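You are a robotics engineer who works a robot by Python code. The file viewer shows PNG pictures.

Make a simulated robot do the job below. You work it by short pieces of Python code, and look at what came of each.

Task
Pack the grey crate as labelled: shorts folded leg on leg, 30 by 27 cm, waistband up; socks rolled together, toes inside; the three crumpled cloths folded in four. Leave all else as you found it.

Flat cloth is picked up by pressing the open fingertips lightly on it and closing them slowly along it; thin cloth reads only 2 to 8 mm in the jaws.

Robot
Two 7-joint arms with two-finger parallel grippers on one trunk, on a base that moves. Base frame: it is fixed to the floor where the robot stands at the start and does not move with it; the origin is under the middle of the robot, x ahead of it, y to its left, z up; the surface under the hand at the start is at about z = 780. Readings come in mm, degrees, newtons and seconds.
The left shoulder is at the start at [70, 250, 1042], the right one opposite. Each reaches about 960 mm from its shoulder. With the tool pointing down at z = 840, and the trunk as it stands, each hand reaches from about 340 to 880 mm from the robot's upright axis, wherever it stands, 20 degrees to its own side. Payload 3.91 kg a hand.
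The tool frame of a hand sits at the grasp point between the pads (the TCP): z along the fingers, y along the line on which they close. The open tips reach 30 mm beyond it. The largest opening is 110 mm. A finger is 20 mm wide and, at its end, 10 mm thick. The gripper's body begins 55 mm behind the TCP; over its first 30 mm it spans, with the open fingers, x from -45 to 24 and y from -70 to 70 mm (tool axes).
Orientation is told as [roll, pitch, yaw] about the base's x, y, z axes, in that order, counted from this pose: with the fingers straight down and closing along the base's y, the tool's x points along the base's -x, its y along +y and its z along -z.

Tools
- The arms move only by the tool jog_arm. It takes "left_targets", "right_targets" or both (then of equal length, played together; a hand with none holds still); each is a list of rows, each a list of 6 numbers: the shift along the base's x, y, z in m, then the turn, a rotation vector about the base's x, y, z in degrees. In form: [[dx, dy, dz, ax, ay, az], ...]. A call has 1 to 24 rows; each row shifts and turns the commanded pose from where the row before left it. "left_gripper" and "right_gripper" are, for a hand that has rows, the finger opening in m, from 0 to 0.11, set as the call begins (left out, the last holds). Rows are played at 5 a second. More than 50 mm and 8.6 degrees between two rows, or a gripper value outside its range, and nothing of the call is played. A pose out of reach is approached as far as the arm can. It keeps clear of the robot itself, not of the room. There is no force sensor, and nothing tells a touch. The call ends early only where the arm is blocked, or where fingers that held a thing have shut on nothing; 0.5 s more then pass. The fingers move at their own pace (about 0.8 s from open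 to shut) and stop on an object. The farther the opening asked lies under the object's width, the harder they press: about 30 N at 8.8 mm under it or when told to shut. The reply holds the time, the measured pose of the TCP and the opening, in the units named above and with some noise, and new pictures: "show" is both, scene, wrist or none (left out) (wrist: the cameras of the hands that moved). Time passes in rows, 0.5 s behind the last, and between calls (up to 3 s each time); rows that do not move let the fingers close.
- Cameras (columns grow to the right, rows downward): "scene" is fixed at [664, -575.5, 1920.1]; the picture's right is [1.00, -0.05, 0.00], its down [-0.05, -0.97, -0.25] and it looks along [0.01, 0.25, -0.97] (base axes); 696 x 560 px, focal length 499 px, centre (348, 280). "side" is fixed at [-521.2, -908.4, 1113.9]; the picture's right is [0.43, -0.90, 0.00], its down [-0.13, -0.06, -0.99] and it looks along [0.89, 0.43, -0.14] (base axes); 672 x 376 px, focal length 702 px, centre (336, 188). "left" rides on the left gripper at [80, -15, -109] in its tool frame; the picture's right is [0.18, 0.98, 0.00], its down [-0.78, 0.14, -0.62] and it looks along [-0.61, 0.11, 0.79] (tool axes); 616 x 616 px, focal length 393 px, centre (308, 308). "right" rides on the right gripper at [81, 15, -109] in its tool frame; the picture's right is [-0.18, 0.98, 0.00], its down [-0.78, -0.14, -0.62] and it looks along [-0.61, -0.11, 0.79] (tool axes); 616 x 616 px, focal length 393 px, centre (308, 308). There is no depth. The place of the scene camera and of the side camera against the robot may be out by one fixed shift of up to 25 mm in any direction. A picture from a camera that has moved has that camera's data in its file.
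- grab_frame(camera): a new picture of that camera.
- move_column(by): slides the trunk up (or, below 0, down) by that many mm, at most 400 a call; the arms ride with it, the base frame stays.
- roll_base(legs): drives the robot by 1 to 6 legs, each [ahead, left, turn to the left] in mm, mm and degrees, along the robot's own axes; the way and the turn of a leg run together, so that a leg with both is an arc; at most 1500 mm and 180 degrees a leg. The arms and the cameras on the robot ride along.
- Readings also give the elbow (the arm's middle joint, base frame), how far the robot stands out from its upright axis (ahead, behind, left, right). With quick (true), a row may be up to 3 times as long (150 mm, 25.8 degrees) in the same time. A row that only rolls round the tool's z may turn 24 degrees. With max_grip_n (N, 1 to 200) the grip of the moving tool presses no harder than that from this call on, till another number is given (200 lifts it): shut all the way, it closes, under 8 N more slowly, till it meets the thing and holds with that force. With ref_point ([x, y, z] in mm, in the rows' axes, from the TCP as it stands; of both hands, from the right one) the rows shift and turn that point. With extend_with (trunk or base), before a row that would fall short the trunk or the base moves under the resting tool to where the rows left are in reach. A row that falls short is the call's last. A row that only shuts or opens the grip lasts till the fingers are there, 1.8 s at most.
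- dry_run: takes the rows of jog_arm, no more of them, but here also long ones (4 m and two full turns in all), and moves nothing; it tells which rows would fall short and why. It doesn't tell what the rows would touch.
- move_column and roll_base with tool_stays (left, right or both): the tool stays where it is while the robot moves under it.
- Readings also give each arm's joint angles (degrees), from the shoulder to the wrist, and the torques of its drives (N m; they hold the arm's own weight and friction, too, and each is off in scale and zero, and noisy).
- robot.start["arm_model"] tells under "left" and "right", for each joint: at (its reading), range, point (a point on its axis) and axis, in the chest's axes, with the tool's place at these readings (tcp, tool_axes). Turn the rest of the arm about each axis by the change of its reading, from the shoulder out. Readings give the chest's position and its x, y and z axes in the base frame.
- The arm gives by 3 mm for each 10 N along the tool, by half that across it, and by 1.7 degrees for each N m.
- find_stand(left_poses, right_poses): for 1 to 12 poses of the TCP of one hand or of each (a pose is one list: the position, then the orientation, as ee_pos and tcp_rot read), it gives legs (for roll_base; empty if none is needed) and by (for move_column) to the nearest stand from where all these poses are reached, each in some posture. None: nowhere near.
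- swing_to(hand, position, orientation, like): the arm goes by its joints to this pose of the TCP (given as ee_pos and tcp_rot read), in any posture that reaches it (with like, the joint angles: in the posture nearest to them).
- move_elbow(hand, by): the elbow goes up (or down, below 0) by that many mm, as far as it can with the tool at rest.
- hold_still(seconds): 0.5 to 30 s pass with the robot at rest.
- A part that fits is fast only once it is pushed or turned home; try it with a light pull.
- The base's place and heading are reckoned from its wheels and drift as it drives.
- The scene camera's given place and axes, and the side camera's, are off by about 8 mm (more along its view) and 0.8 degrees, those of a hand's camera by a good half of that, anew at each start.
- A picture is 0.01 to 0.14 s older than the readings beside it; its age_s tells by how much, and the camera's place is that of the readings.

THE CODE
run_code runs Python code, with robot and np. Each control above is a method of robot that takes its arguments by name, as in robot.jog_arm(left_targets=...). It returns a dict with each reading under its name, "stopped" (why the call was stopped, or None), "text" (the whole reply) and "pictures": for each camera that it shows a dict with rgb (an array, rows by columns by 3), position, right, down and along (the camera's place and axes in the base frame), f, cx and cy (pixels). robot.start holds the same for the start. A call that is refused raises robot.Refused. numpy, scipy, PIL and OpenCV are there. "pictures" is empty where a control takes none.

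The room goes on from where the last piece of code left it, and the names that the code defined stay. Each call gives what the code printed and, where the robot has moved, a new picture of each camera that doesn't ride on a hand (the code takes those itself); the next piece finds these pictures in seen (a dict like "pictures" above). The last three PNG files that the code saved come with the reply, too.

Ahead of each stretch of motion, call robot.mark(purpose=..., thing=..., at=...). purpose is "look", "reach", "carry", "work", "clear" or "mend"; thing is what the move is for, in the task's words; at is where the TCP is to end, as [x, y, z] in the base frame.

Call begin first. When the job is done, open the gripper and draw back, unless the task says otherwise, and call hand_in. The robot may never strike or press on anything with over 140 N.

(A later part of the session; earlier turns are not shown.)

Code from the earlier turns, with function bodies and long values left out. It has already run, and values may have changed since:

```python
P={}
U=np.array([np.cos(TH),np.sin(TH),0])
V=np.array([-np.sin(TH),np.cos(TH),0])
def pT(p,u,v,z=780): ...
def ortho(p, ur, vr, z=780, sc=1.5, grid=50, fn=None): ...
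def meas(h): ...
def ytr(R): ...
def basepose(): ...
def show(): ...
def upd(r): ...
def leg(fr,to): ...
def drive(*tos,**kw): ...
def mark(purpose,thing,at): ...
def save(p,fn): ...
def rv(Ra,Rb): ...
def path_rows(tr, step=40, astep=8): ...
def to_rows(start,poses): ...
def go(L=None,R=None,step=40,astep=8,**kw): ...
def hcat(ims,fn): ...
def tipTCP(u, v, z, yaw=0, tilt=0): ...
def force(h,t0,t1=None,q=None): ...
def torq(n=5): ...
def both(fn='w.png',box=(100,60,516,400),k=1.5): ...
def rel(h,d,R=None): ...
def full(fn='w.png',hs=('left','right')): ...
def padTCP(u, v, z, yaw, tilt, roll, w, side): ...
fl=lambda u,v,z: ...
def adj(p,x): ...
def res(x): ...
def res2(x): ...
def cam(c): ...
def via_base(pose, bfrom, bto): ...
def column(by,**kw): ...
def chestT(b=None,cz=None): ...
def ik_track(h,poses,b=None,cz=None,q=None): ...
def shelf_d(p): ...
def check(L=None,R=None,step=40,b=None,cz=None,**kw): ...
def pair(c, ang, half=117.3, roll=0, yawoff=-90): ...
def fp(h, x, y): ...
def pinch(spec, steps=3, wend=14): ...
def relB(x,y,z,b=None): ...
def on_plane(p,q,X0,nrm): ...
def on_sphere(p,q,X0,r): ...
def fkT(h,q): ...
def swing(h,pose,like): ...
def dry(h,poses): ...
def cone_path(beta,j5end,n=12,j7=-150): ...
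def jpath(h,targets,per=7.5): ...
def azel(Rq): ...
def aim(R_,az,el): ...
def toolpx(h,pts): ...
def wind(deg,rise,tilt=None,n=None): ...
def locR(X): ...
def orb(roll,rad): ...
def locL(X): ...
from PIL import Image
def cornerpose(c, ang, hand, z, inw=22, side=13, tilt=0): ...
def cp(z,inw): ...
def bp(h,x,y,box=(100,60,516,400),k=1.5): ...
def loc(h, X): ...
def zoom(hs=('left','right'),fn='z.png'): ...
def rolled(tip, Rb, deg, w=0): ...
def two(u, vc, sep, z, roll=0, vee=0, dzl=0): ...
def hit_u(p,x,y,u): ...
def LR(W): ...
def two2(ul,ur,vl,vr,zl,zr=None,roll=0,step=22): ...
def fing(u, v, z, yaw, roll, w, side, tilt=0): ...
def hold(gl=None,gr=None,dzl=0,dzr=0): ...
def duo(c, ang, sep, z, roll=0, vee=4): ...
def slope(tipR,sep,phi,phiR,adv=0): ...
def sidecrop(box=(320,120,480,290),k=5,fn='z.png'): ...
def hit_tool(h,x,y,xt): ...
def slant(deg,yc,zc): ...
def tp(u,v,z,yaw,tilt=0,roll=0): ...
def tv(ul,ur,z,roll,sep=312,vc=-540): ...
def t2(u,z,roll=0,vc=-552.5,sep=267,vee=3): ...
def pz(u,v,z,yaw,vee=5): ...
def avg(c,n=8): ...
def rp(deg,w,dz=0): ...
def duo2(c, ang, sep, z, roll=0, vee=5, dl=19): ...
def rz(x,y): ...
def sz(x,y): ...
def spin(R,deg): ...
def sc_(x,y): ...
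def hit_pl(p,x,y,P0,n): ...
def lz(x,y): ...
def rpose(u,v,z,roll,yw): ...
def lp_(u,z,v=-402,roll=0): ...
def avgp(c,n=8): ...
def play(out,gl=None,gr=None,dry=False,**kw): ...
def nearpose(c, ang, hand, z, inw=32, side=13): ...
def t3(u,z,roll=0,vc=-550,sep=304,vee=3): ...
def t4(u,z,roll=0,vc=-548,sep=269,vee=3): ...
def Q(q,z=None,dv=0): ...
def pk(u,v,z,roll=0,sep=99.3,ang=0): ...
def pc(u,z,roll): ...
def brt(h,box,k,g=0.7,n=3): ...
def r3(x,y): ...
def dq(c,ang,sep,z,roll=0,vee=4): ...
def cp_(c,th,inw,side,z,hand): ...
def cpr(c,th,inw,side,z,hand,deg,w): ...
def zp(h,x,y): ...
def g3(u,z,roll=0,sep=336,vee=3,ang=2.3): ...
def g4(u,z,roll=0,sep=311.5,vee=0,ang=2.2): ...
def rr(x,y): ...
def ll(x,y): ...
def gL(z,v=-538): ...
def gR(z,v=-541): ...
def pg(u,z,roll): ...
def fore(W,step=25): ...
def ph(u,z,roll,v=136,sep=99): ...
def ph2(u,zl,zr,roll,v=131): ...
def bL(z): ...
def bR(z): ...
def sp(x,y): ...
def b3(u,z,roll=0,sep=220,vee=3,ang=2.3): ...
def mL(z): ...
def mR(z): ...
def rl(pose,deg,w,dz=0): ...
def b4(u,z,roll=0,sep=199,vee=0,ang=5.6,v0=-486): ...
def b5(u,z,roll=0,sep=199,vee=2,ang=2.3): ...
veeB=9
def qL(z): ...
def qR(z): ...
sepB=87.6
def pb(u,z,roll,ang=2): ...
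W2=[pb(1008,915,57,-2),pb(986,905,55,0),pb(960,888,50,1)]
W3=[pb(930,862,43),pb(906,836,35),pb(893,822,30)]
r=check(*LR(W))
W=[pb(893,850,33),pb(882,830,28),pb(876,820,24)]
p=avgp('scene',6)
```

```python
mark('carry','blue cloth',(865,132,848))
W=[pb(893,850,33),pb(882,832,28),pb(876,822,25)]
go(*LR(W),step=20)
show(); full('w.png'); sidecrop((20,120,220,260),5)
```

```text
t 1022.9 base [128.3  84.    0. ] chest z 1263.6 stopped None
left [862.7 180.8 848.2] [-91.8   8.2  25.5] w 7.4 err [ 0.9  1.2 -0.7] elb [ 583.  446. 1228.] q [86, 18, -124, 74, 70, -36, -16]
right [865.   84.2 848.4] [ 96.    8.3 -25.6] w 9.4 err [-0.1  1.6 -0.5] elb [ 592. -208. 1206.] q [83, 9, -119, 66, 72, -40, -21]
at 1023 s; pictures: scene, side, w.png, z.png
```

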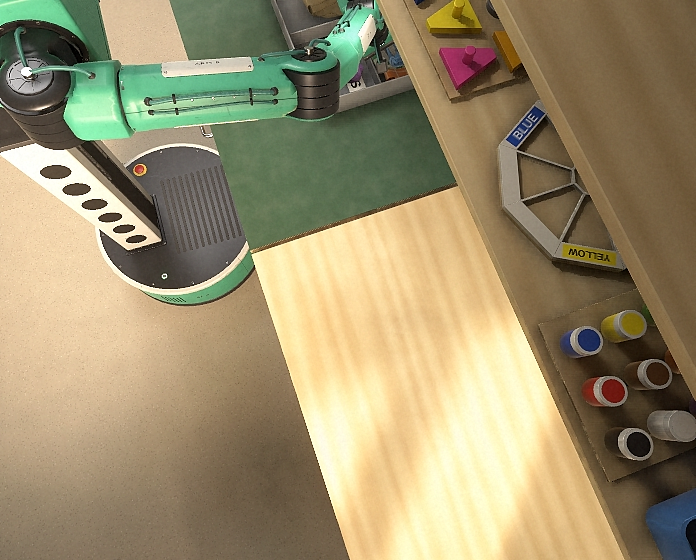

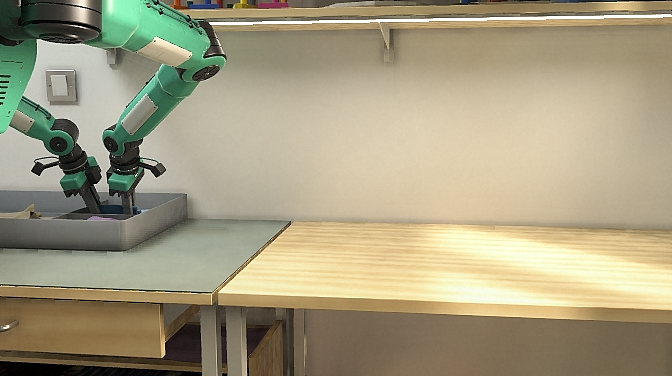

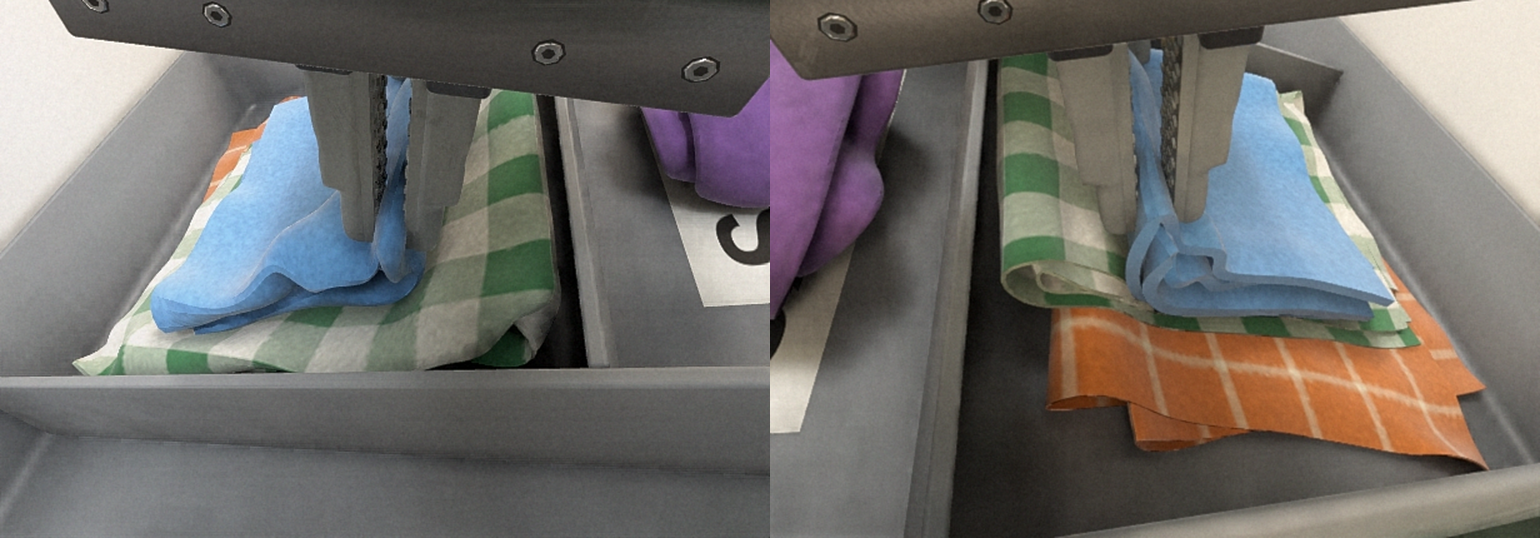

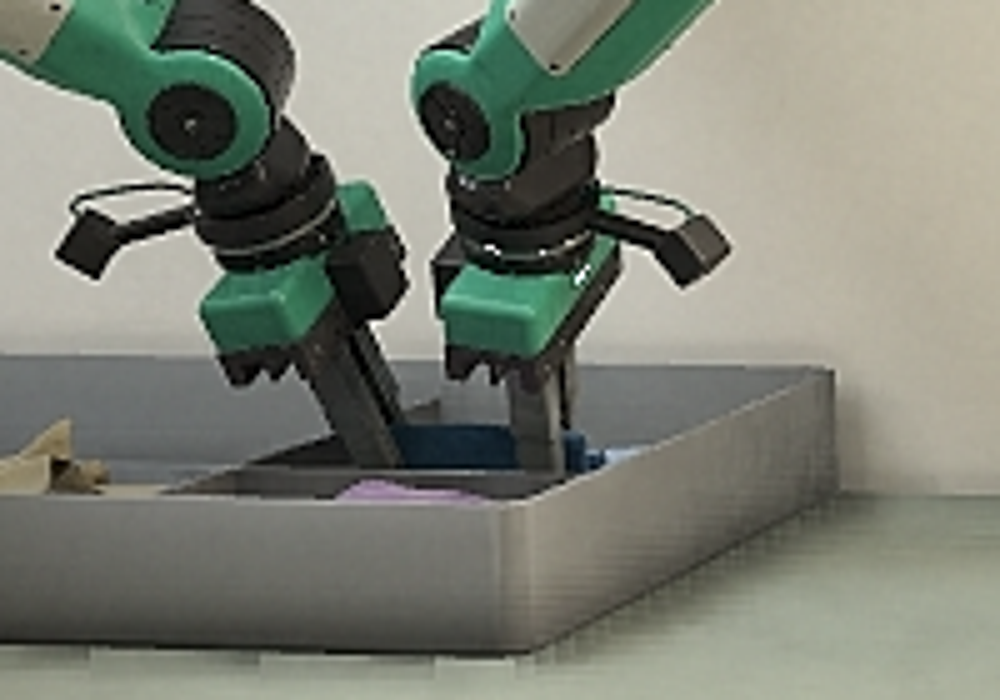

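```python
W=[pb(870,822,23)]
go(*LR(W),step=20)
mark('clear','blue cloth',(858,132,852))
W=[pb(870,824,22),pb(870,825,21)]
go(*LR(W),step=20,gl=34,gr=34)
show(); full('w.png')
```

```text
t 1025.6 base [128.3  84.    0. ] chest z 1263.5 stopped None
left [857.7 180.6 851.9] [-91.2   8.5  21.3] w 34.4 err [ 0.   1.1 -0.8] elb [ 583.  447. 1229.] q [86, 19, -122, 73, 78, -39, -23]
right [861.1  83.5 852.7] [ 95.3   8.6 -21.5] w 33.4 err [0.  0.9 0. ] elb [ 592. -210. 1206.] q [83, 9, -117, 65, 78, -42, -26]
at 1026 s; pictures: scene, side, w.png
```

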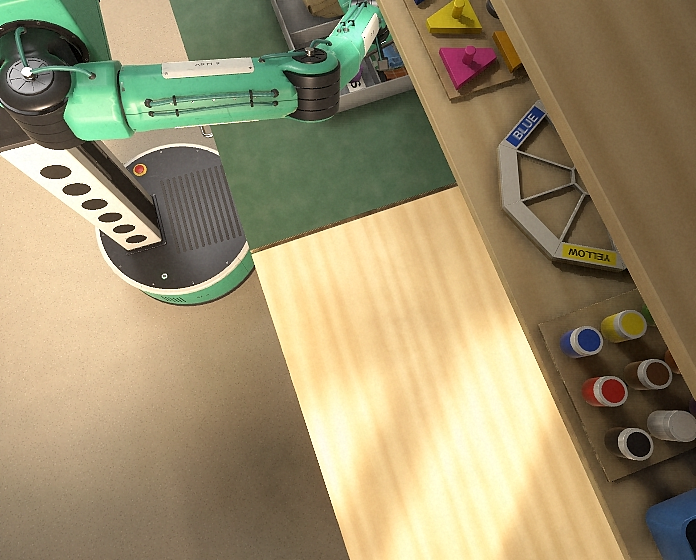

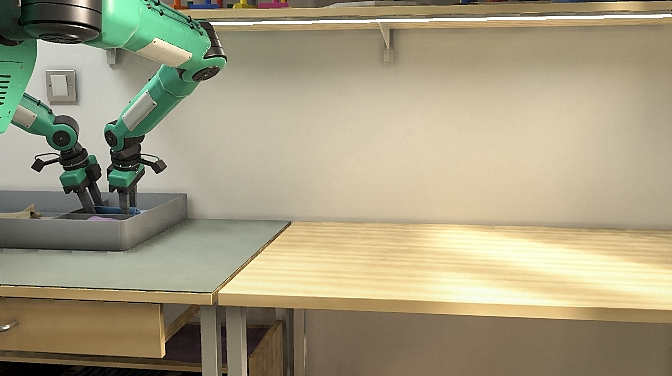

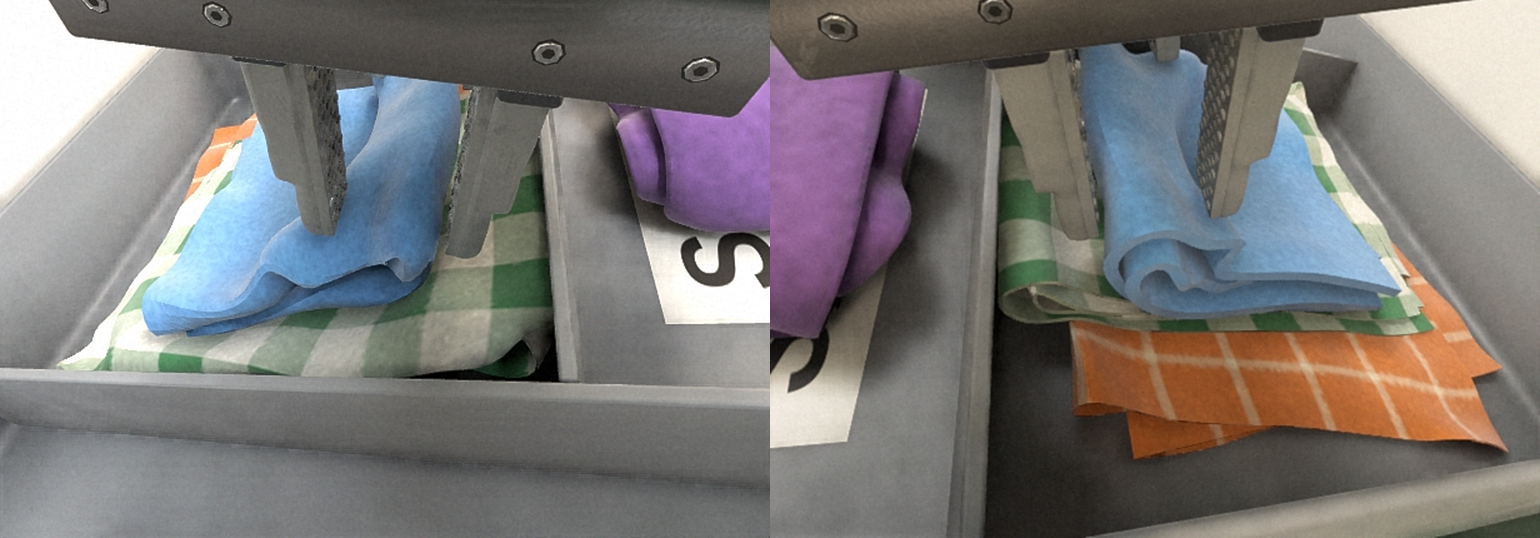

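```python
W=[pb(868,845,20),pb(880,868,20)]
go(*LR(W),step=25)
show(); full('w.png'); sidecrop((20,120,220,260),5)
```

```text
t 1026.6 base [128.3  84.    0. ] chest z 1263.2 stopped None
left [868.1 180.6 895.4] [-91.    8.7  20.1] w 34.4 err [-0.1  0.9 -0.4] elb [ 582.  452. 1252.] q [90, 20, -120, 74, 83, -42, -28]
right [871.   83.  895.7] [ 95.1   8.5 -20.3] w 33.4 err [-0.5  0.2 -0.1] elb [ 593. -216. 1226.] q [86, 10, -114, 66, 82, -47, -30]
at 1027 s; pictures: scene, side, w.png, z.png
```

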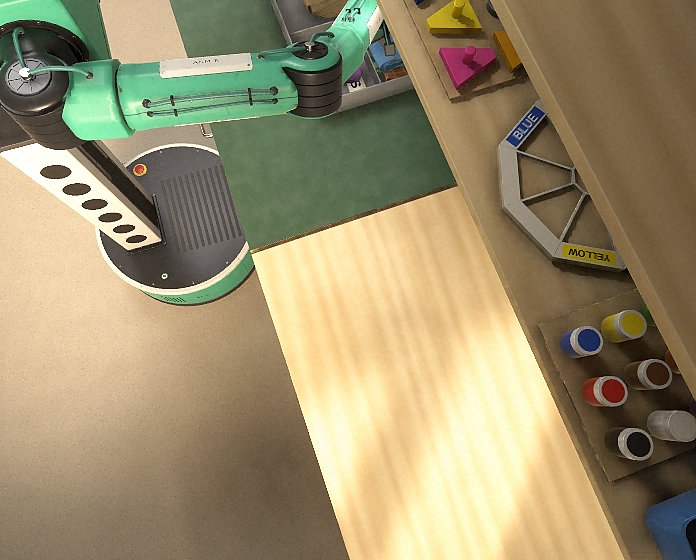

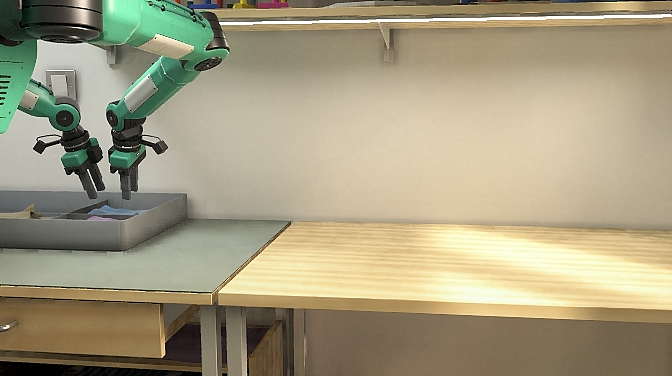

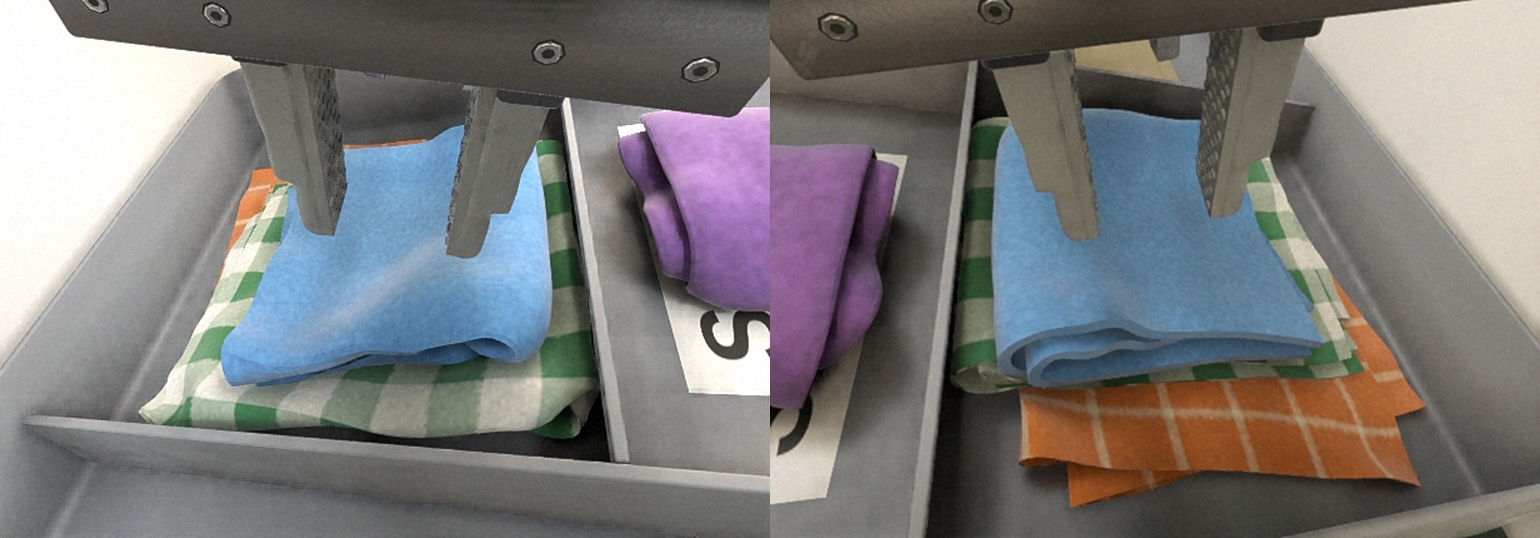

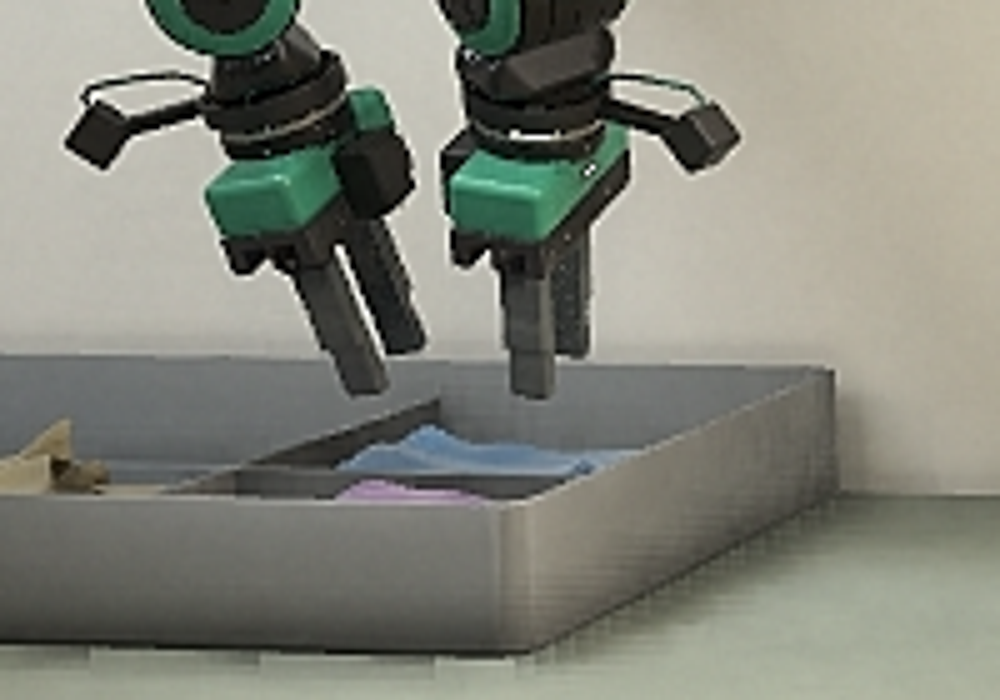

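```python
pl=avgp('left',6); pr=avgp('right',6)
a=ortho(pl,(800,1060),(-10,250),z=822,sc=2.6,grid=20)
b=ortho(pr,(800,1060),(-10,250),z=815,sc=2.6,grid=20)
hcat([a,b],'o.png')
Il=Image.fromarray(pl['rgb']).rotate(180).crop((90,270,500,560)).resize((1230,870),Image.LANCZOS); Il.save('l.png')
Ir=Image.fromarray(pr['rgb']).rotate(180).crop((120,250,540,610)).resize((1260,1080),Image.LANCZOS); Ir.save('r.png')
```

```text
at 1027 s; pictures: o.png, l.png, r.png
```

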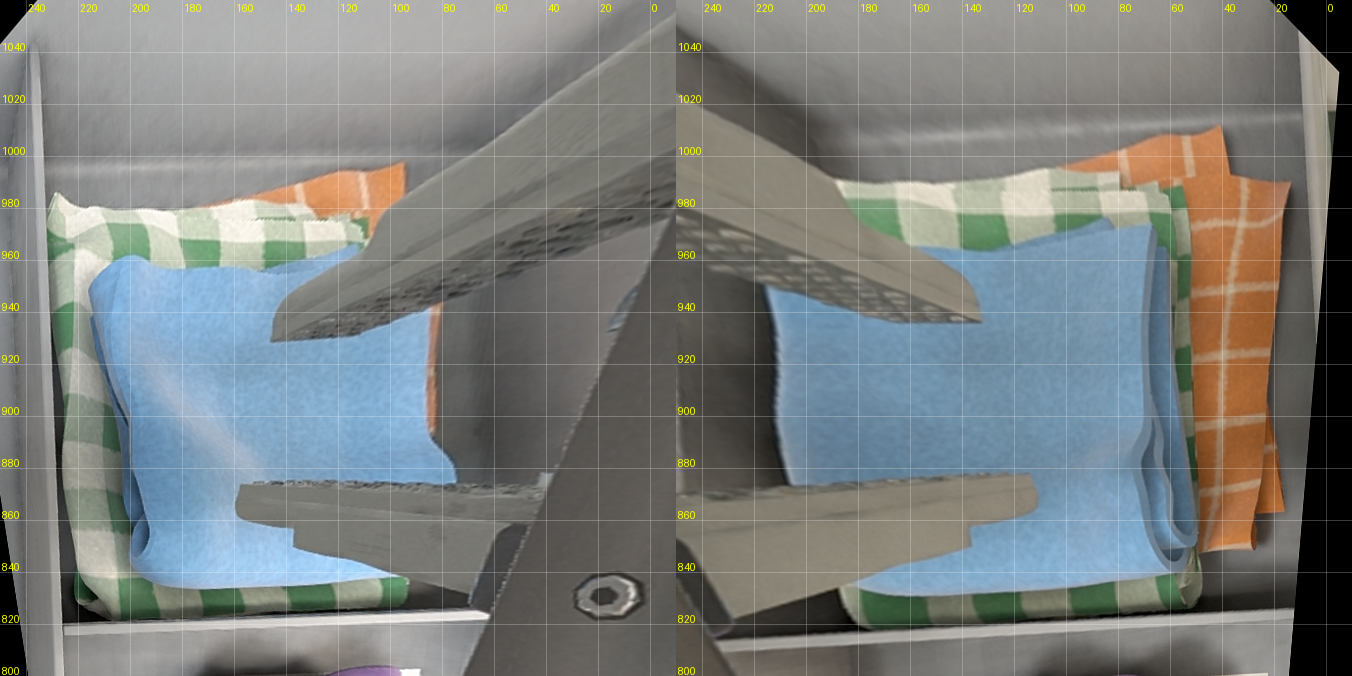

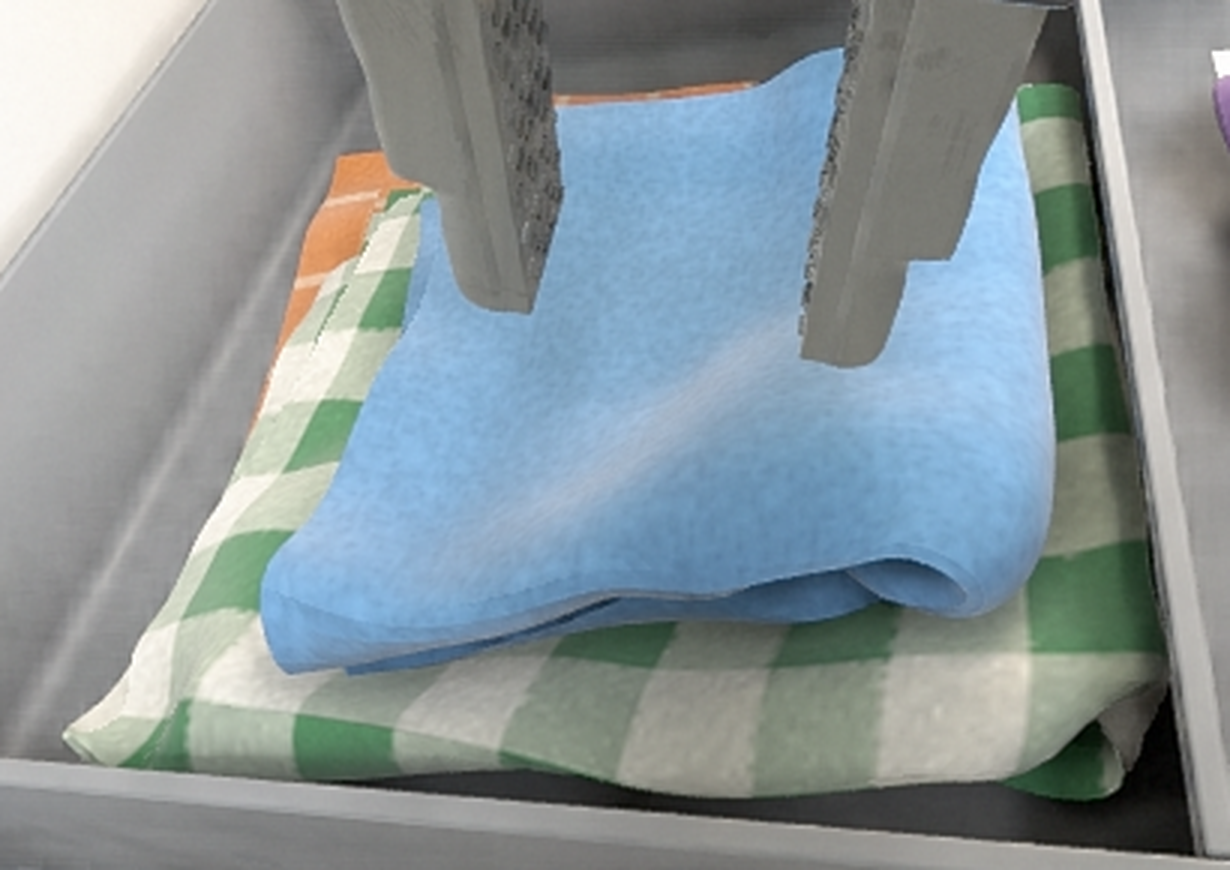

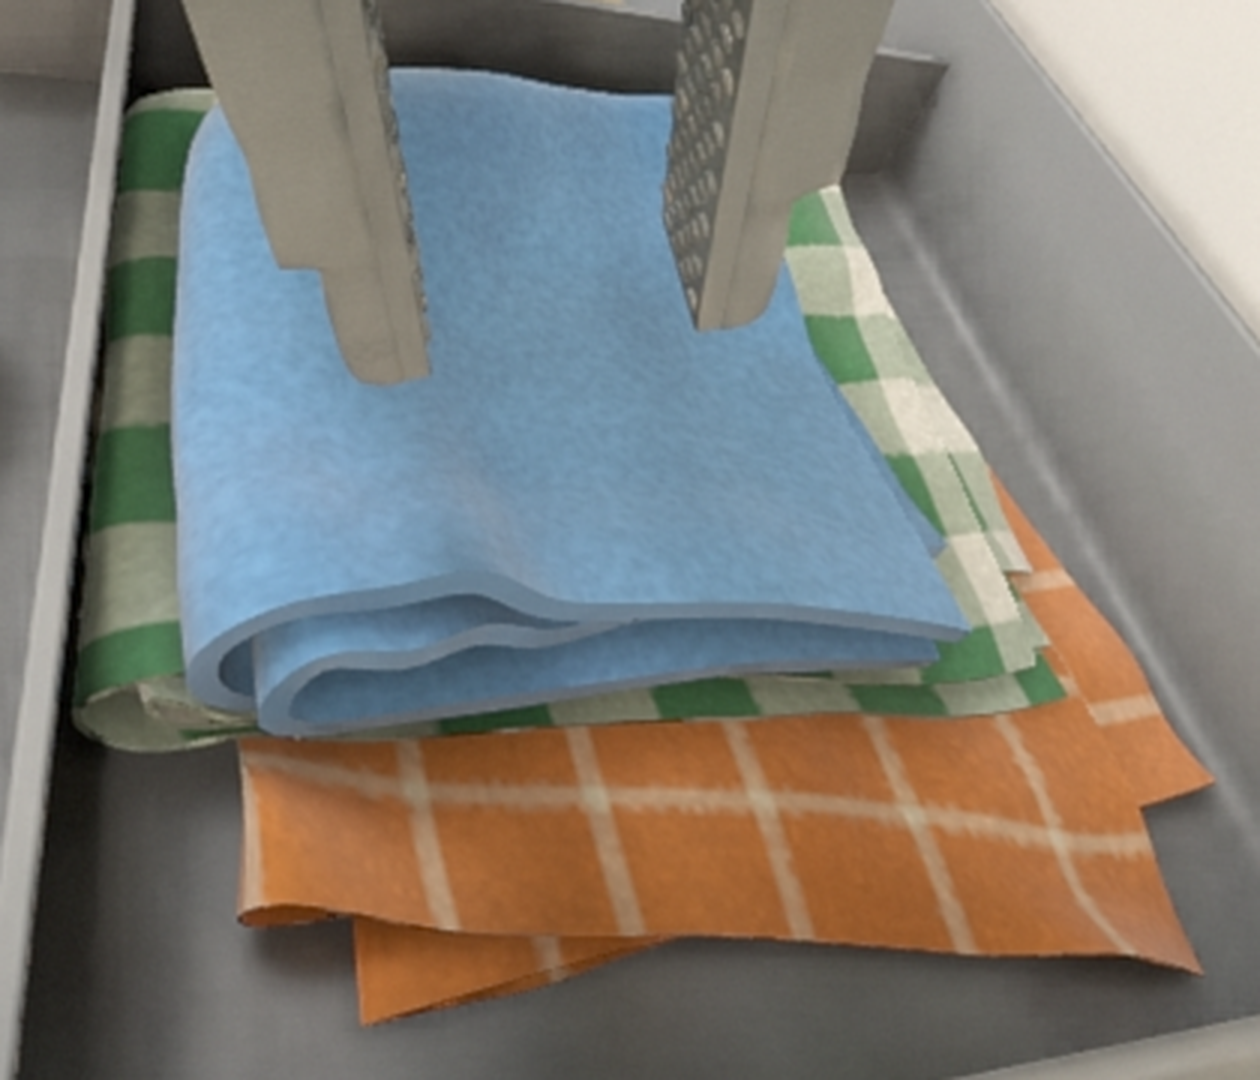

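```python
print(robot.start['left_ee_pos'],robot.start['left_tcp_rot'],robot.start['right_ee_pos'],robot.start['right_tcp_rot'])
print(U,V)
W=[pb(830,895,14),(tp(750,215,908,-80,6,6),tp(750,70,908,80,6,6)),(tp(650,300,925,-50,0,0),tp(650,45,925,50,0,0)),(tp(560,400,950,0,10,0),tp(560,40,950,10,10,0))]
print(check(*LR(W))['text'][:300]); fore(W)
```

```text
[529.4, 203.8, 972.8] [0.1, 0.2, 0.0] [462.8, -192.0, 997.7] [-0.5, 0.1, 0.3]
[1.  0.3 0. ] [-0.3  1.   0. ]
left n 16 ikerr 0 shelf: elb 163 wr 137 cam 226 | elb vmin 459 zmin 1261 cam zmin 1001 end [ 357.  699. 1310.] | lim [ 59.  44.  14.  11.  74.  51. 103.] q [ 111.   68. -133.  133.   69.  -64.   69.]
right n 16 ikerr 0 shelf: elb 150 wr 137 cam 226 | elb vmin -303 zmin 1235 cam zmin 1001 end [ 571. -302. 1316.] | lim [71. 34. 30. 19. 73. 48. 76.] q [  99.   22. -116.  125.   73.  -67.   96.]
dry 16 every row is in reach
every row is in reach
left [106, 102, 99, 100, 103, 106, 109, 115, 120, 126, 132, 138, 146, 157, 169, 182, 195, 210, 225, 240]
right [112, 107, 102, 102, 103, 104, 107, 110, 114, 118, 123, 128, 133, 142, 151, 160, 168, 171, 171, 171]
at 1027 s; pictures: scene, side
```

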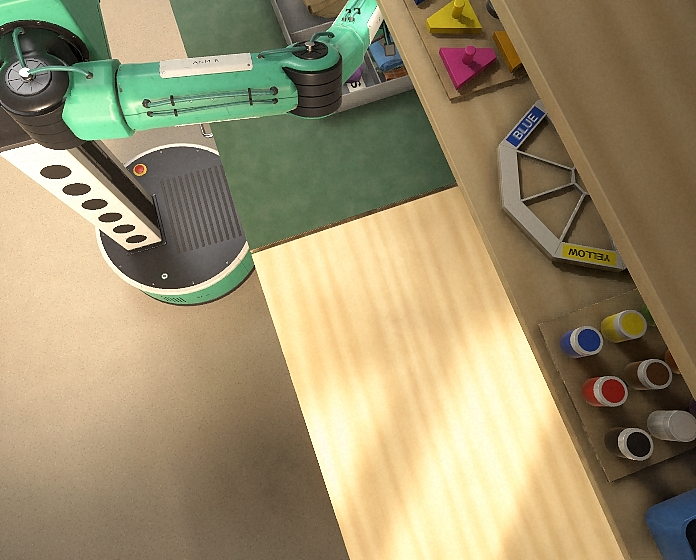

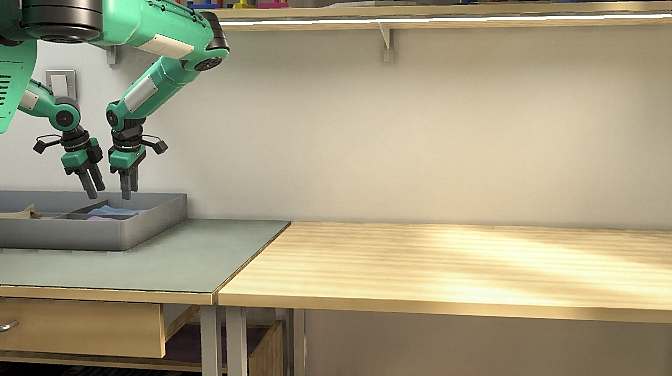

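```python
W=[pb(830,895,14),(tp(750,215,908,-80,6,6),tp(750,70,908,80,6,6)),(tp(660,280,920,-52,4,0),tp(660,45,920,55,4,0)),(tp(590,340,935,-10,12,0),tp(590,30,935,25,12,0))]
r=check(*LR(W))['text']; print(r[:100]); fore(W)
if r.startswith('every'):
    mark('clear','grey crate',(585,30,965))
    go(*LR(W),step=40,gl=80,gr=80)
    show()
    pl=avgp('left',6); pr=avgp('right',6)
    Image.fromarray(pl['rgb']).resize((1232,1232),Image.LANCZOS).save('l.png')
    Image.fromarray(pr['rgb']).resize((1232,1232),Image.LANCZOS).save('r.png')
    sidecrop((0,130,220,270),5)
```

```text
left n 15 ikerr 0 shelf: elb 163 wr 138 cam 228 | elb vmin 459 zmin 1261 cam zmin 1001 end [ 427.  659. 1313.] | lim [ 65.  44.  18.  14.  74.  55. 104.] q [ 105.   57. -129.  130.   67.  -60.   68.]
right n 15 ikerr 0 shelf: elb 150 wr 138 cam 228 | elb vmin -328 zmin 1235 cam zmin 1001 end [ 563. -328. 1299.] | lim [73. 34. 30. 22. 76. 52. 96.] q [  97.   26. -117.  122.   70.  -63.   76.]
dry 15 every row is in reach
every row is in reach
left [106, 102, 99, 100, 103, 106, 109, 116, 123, 131, 139, 148, 160, 173, 186, 199, 213, 227]
right [112, 107, 102, 102, 103, 104, 107, 112, 117, 123, 129, 136, 145, 154, 163, 171, 177, 179]
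t 1030.2 base [128.3  84.    0. ] chest z 1262.5 stopped None
left [583.4 341.5 963.9] [-10.2  12.3  -0. ] w 80.5 err [-0.4  0.4 -0.4] elb [ 421.  669. 1293.] q [101, 59, -124, 131, 65, -63, 68]
right [584.3  27.1 964.3] [24.8 12.   0.1] w 80.3 err [-0.1 -0.3 -0. ] elb [ 562. -328. 1305.] q [98, 26, -118, 123, 70, -62, 77]
at 1030 s; pictures: scene, side, l.png, r.png, z.png
```

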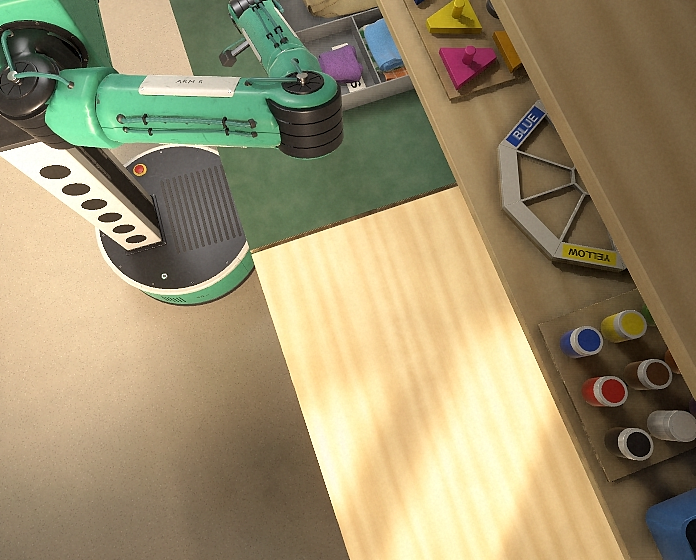

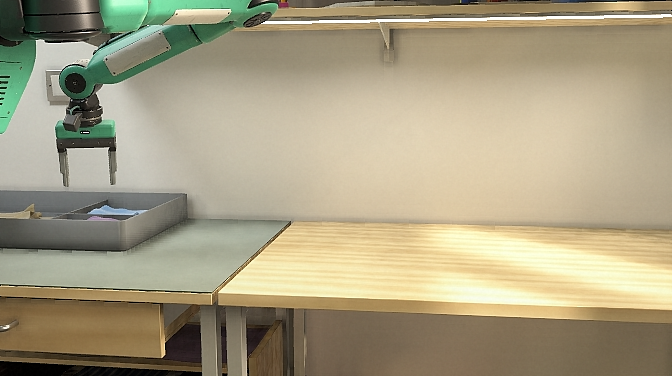

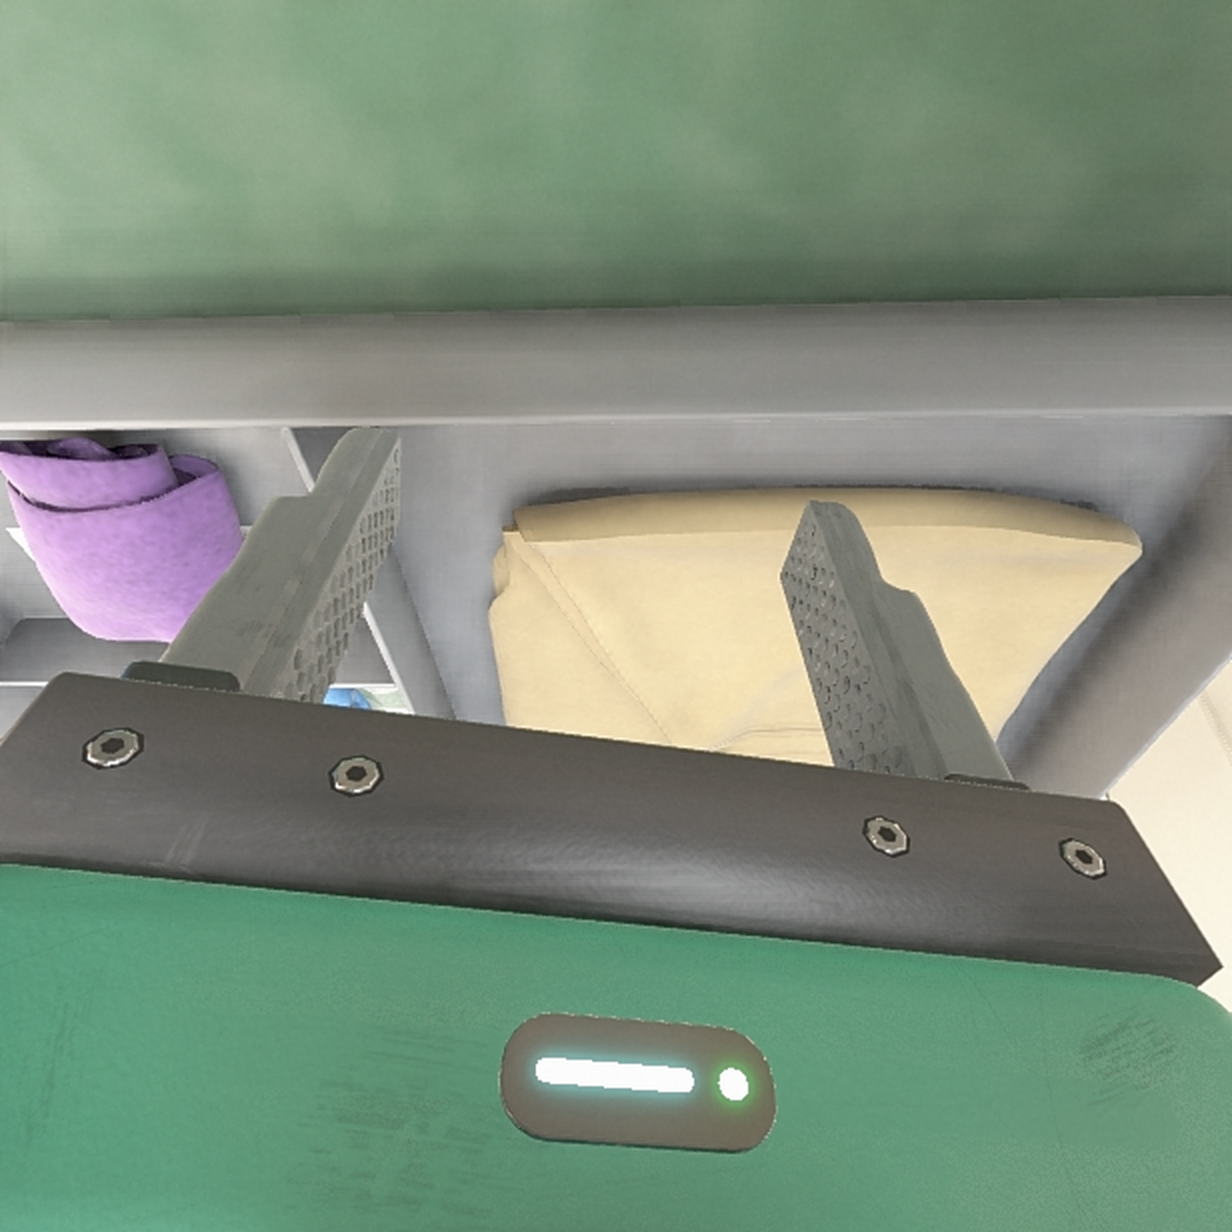

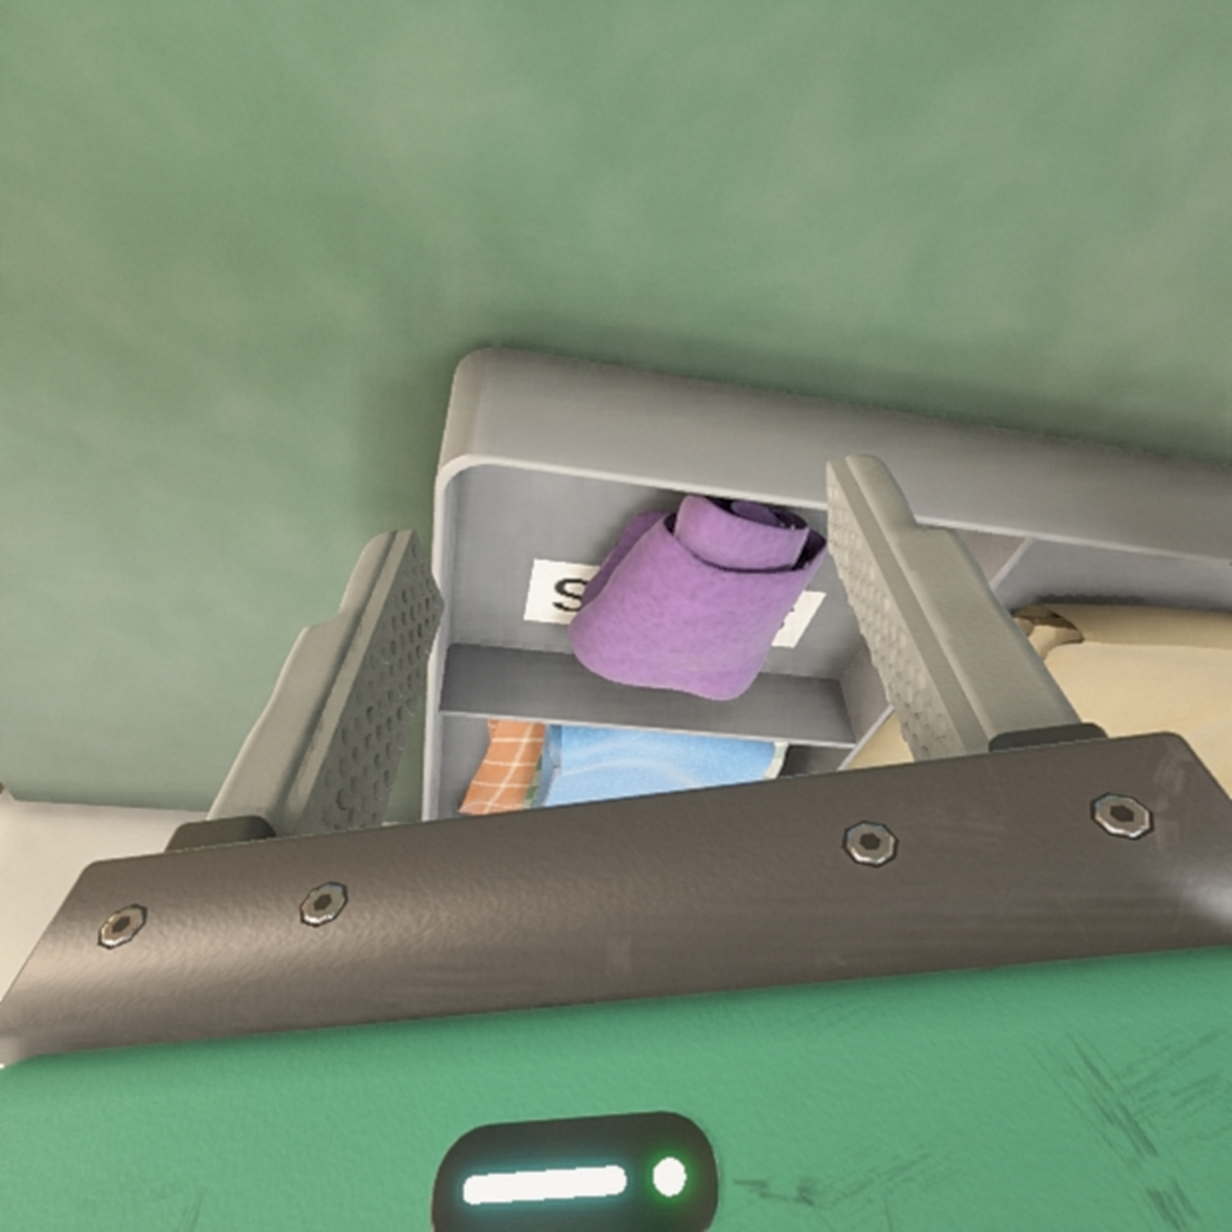

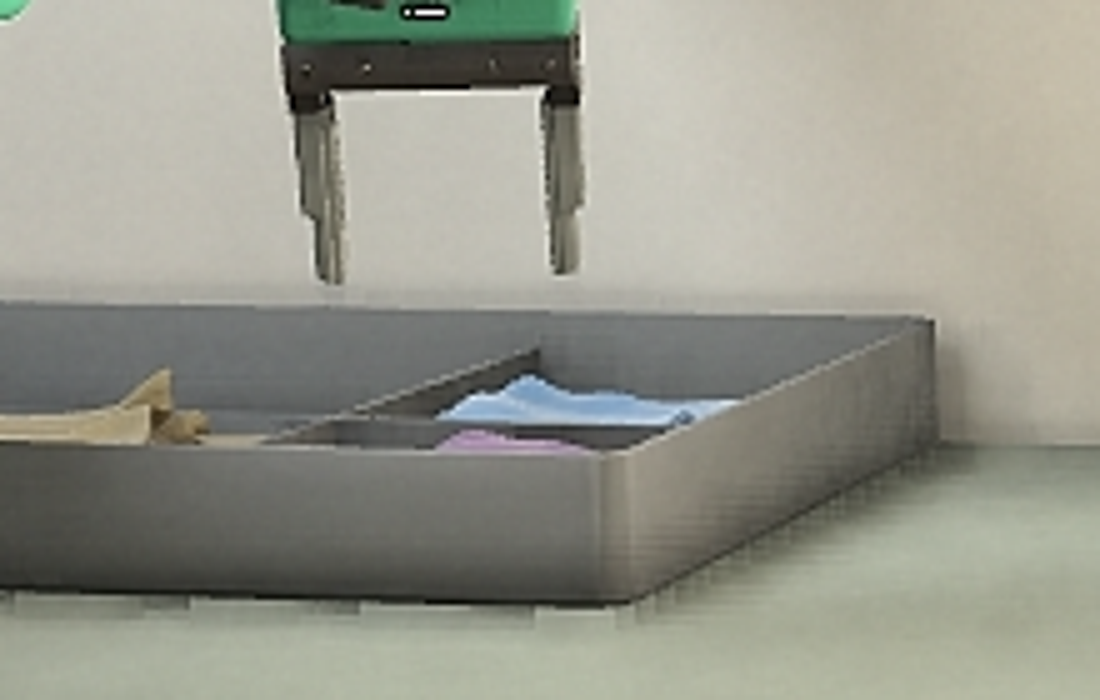

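```python
p=avgp('scene',8); ortho(p,(620,960),(-40,330),z=815,sc=2.6,fn='o.png')
a=Image.fromarray(robot.start['pictures']['scene']['rgb']); b=Image.fromarray(cam('scene')['rgb']); hcat([a,b],'cmp.png')
a=Image.fromarray(robot.start['pictures']['side']['rgb']); b=Image.fromarray(cam('side')['rgb']); hcat([a,b],'cmp2.png')
```

```text
at 1030 s; pictures: o.png, cmp.png, cmp2.png
```

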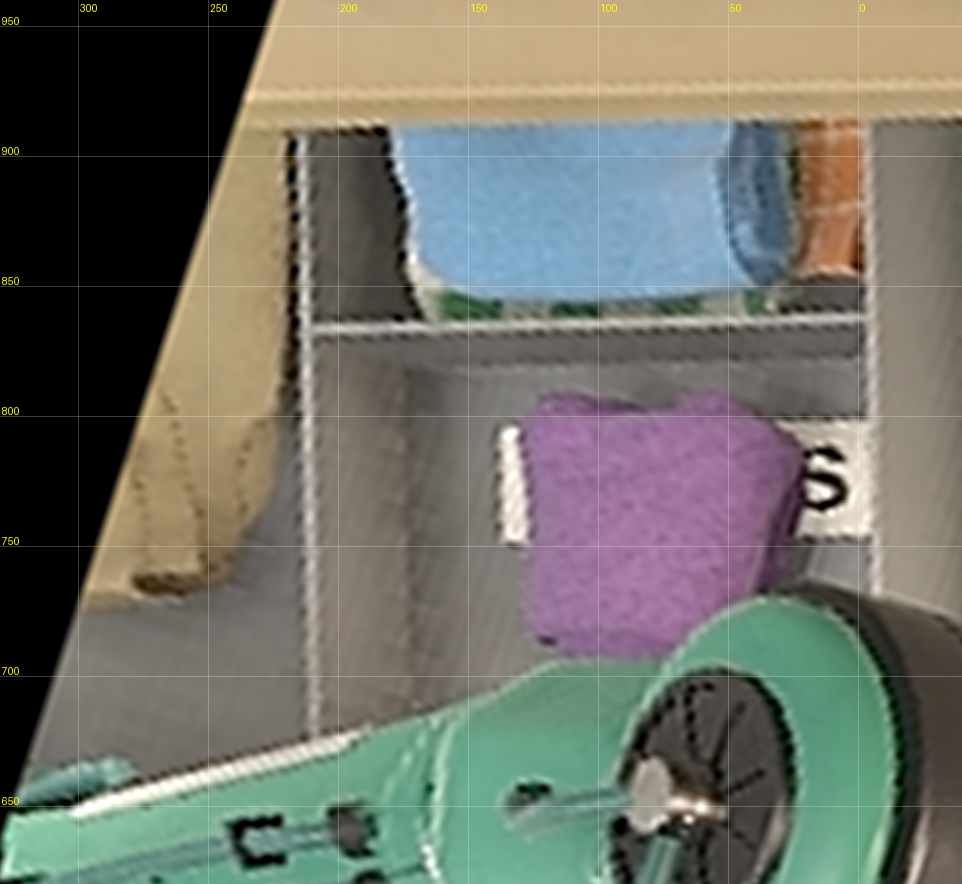

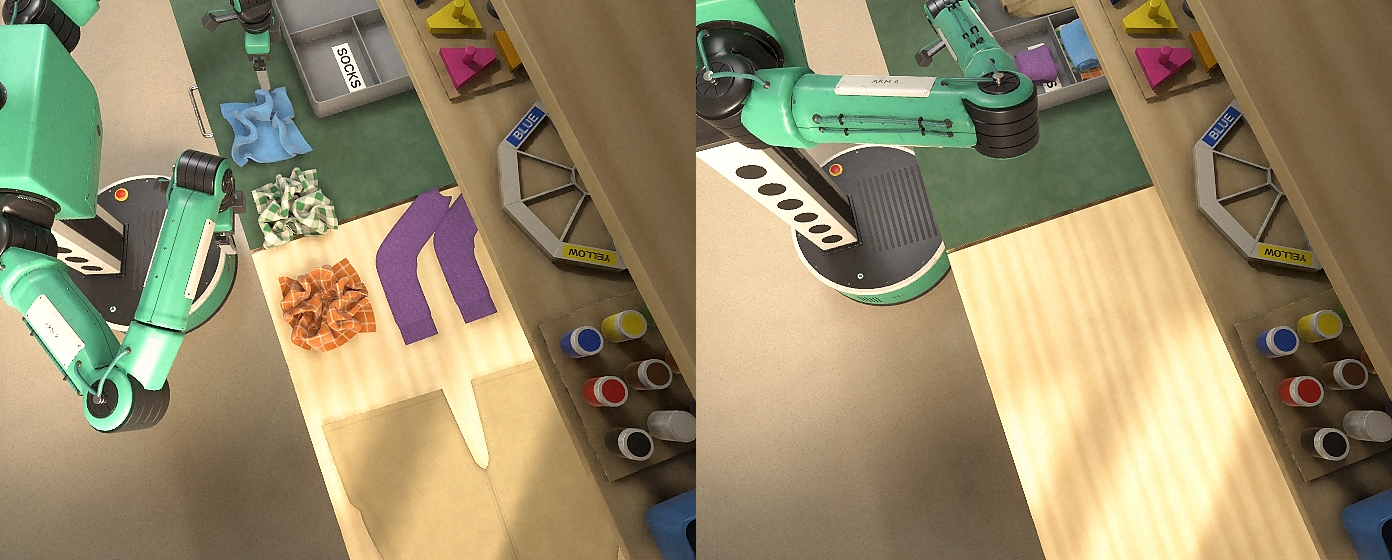

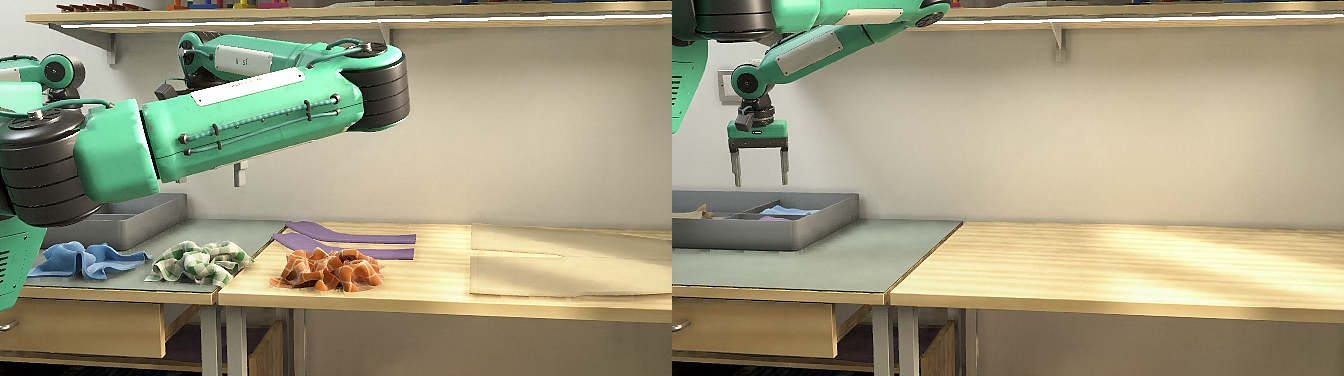

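Request:
hand_in()

```text
Handed in.
```

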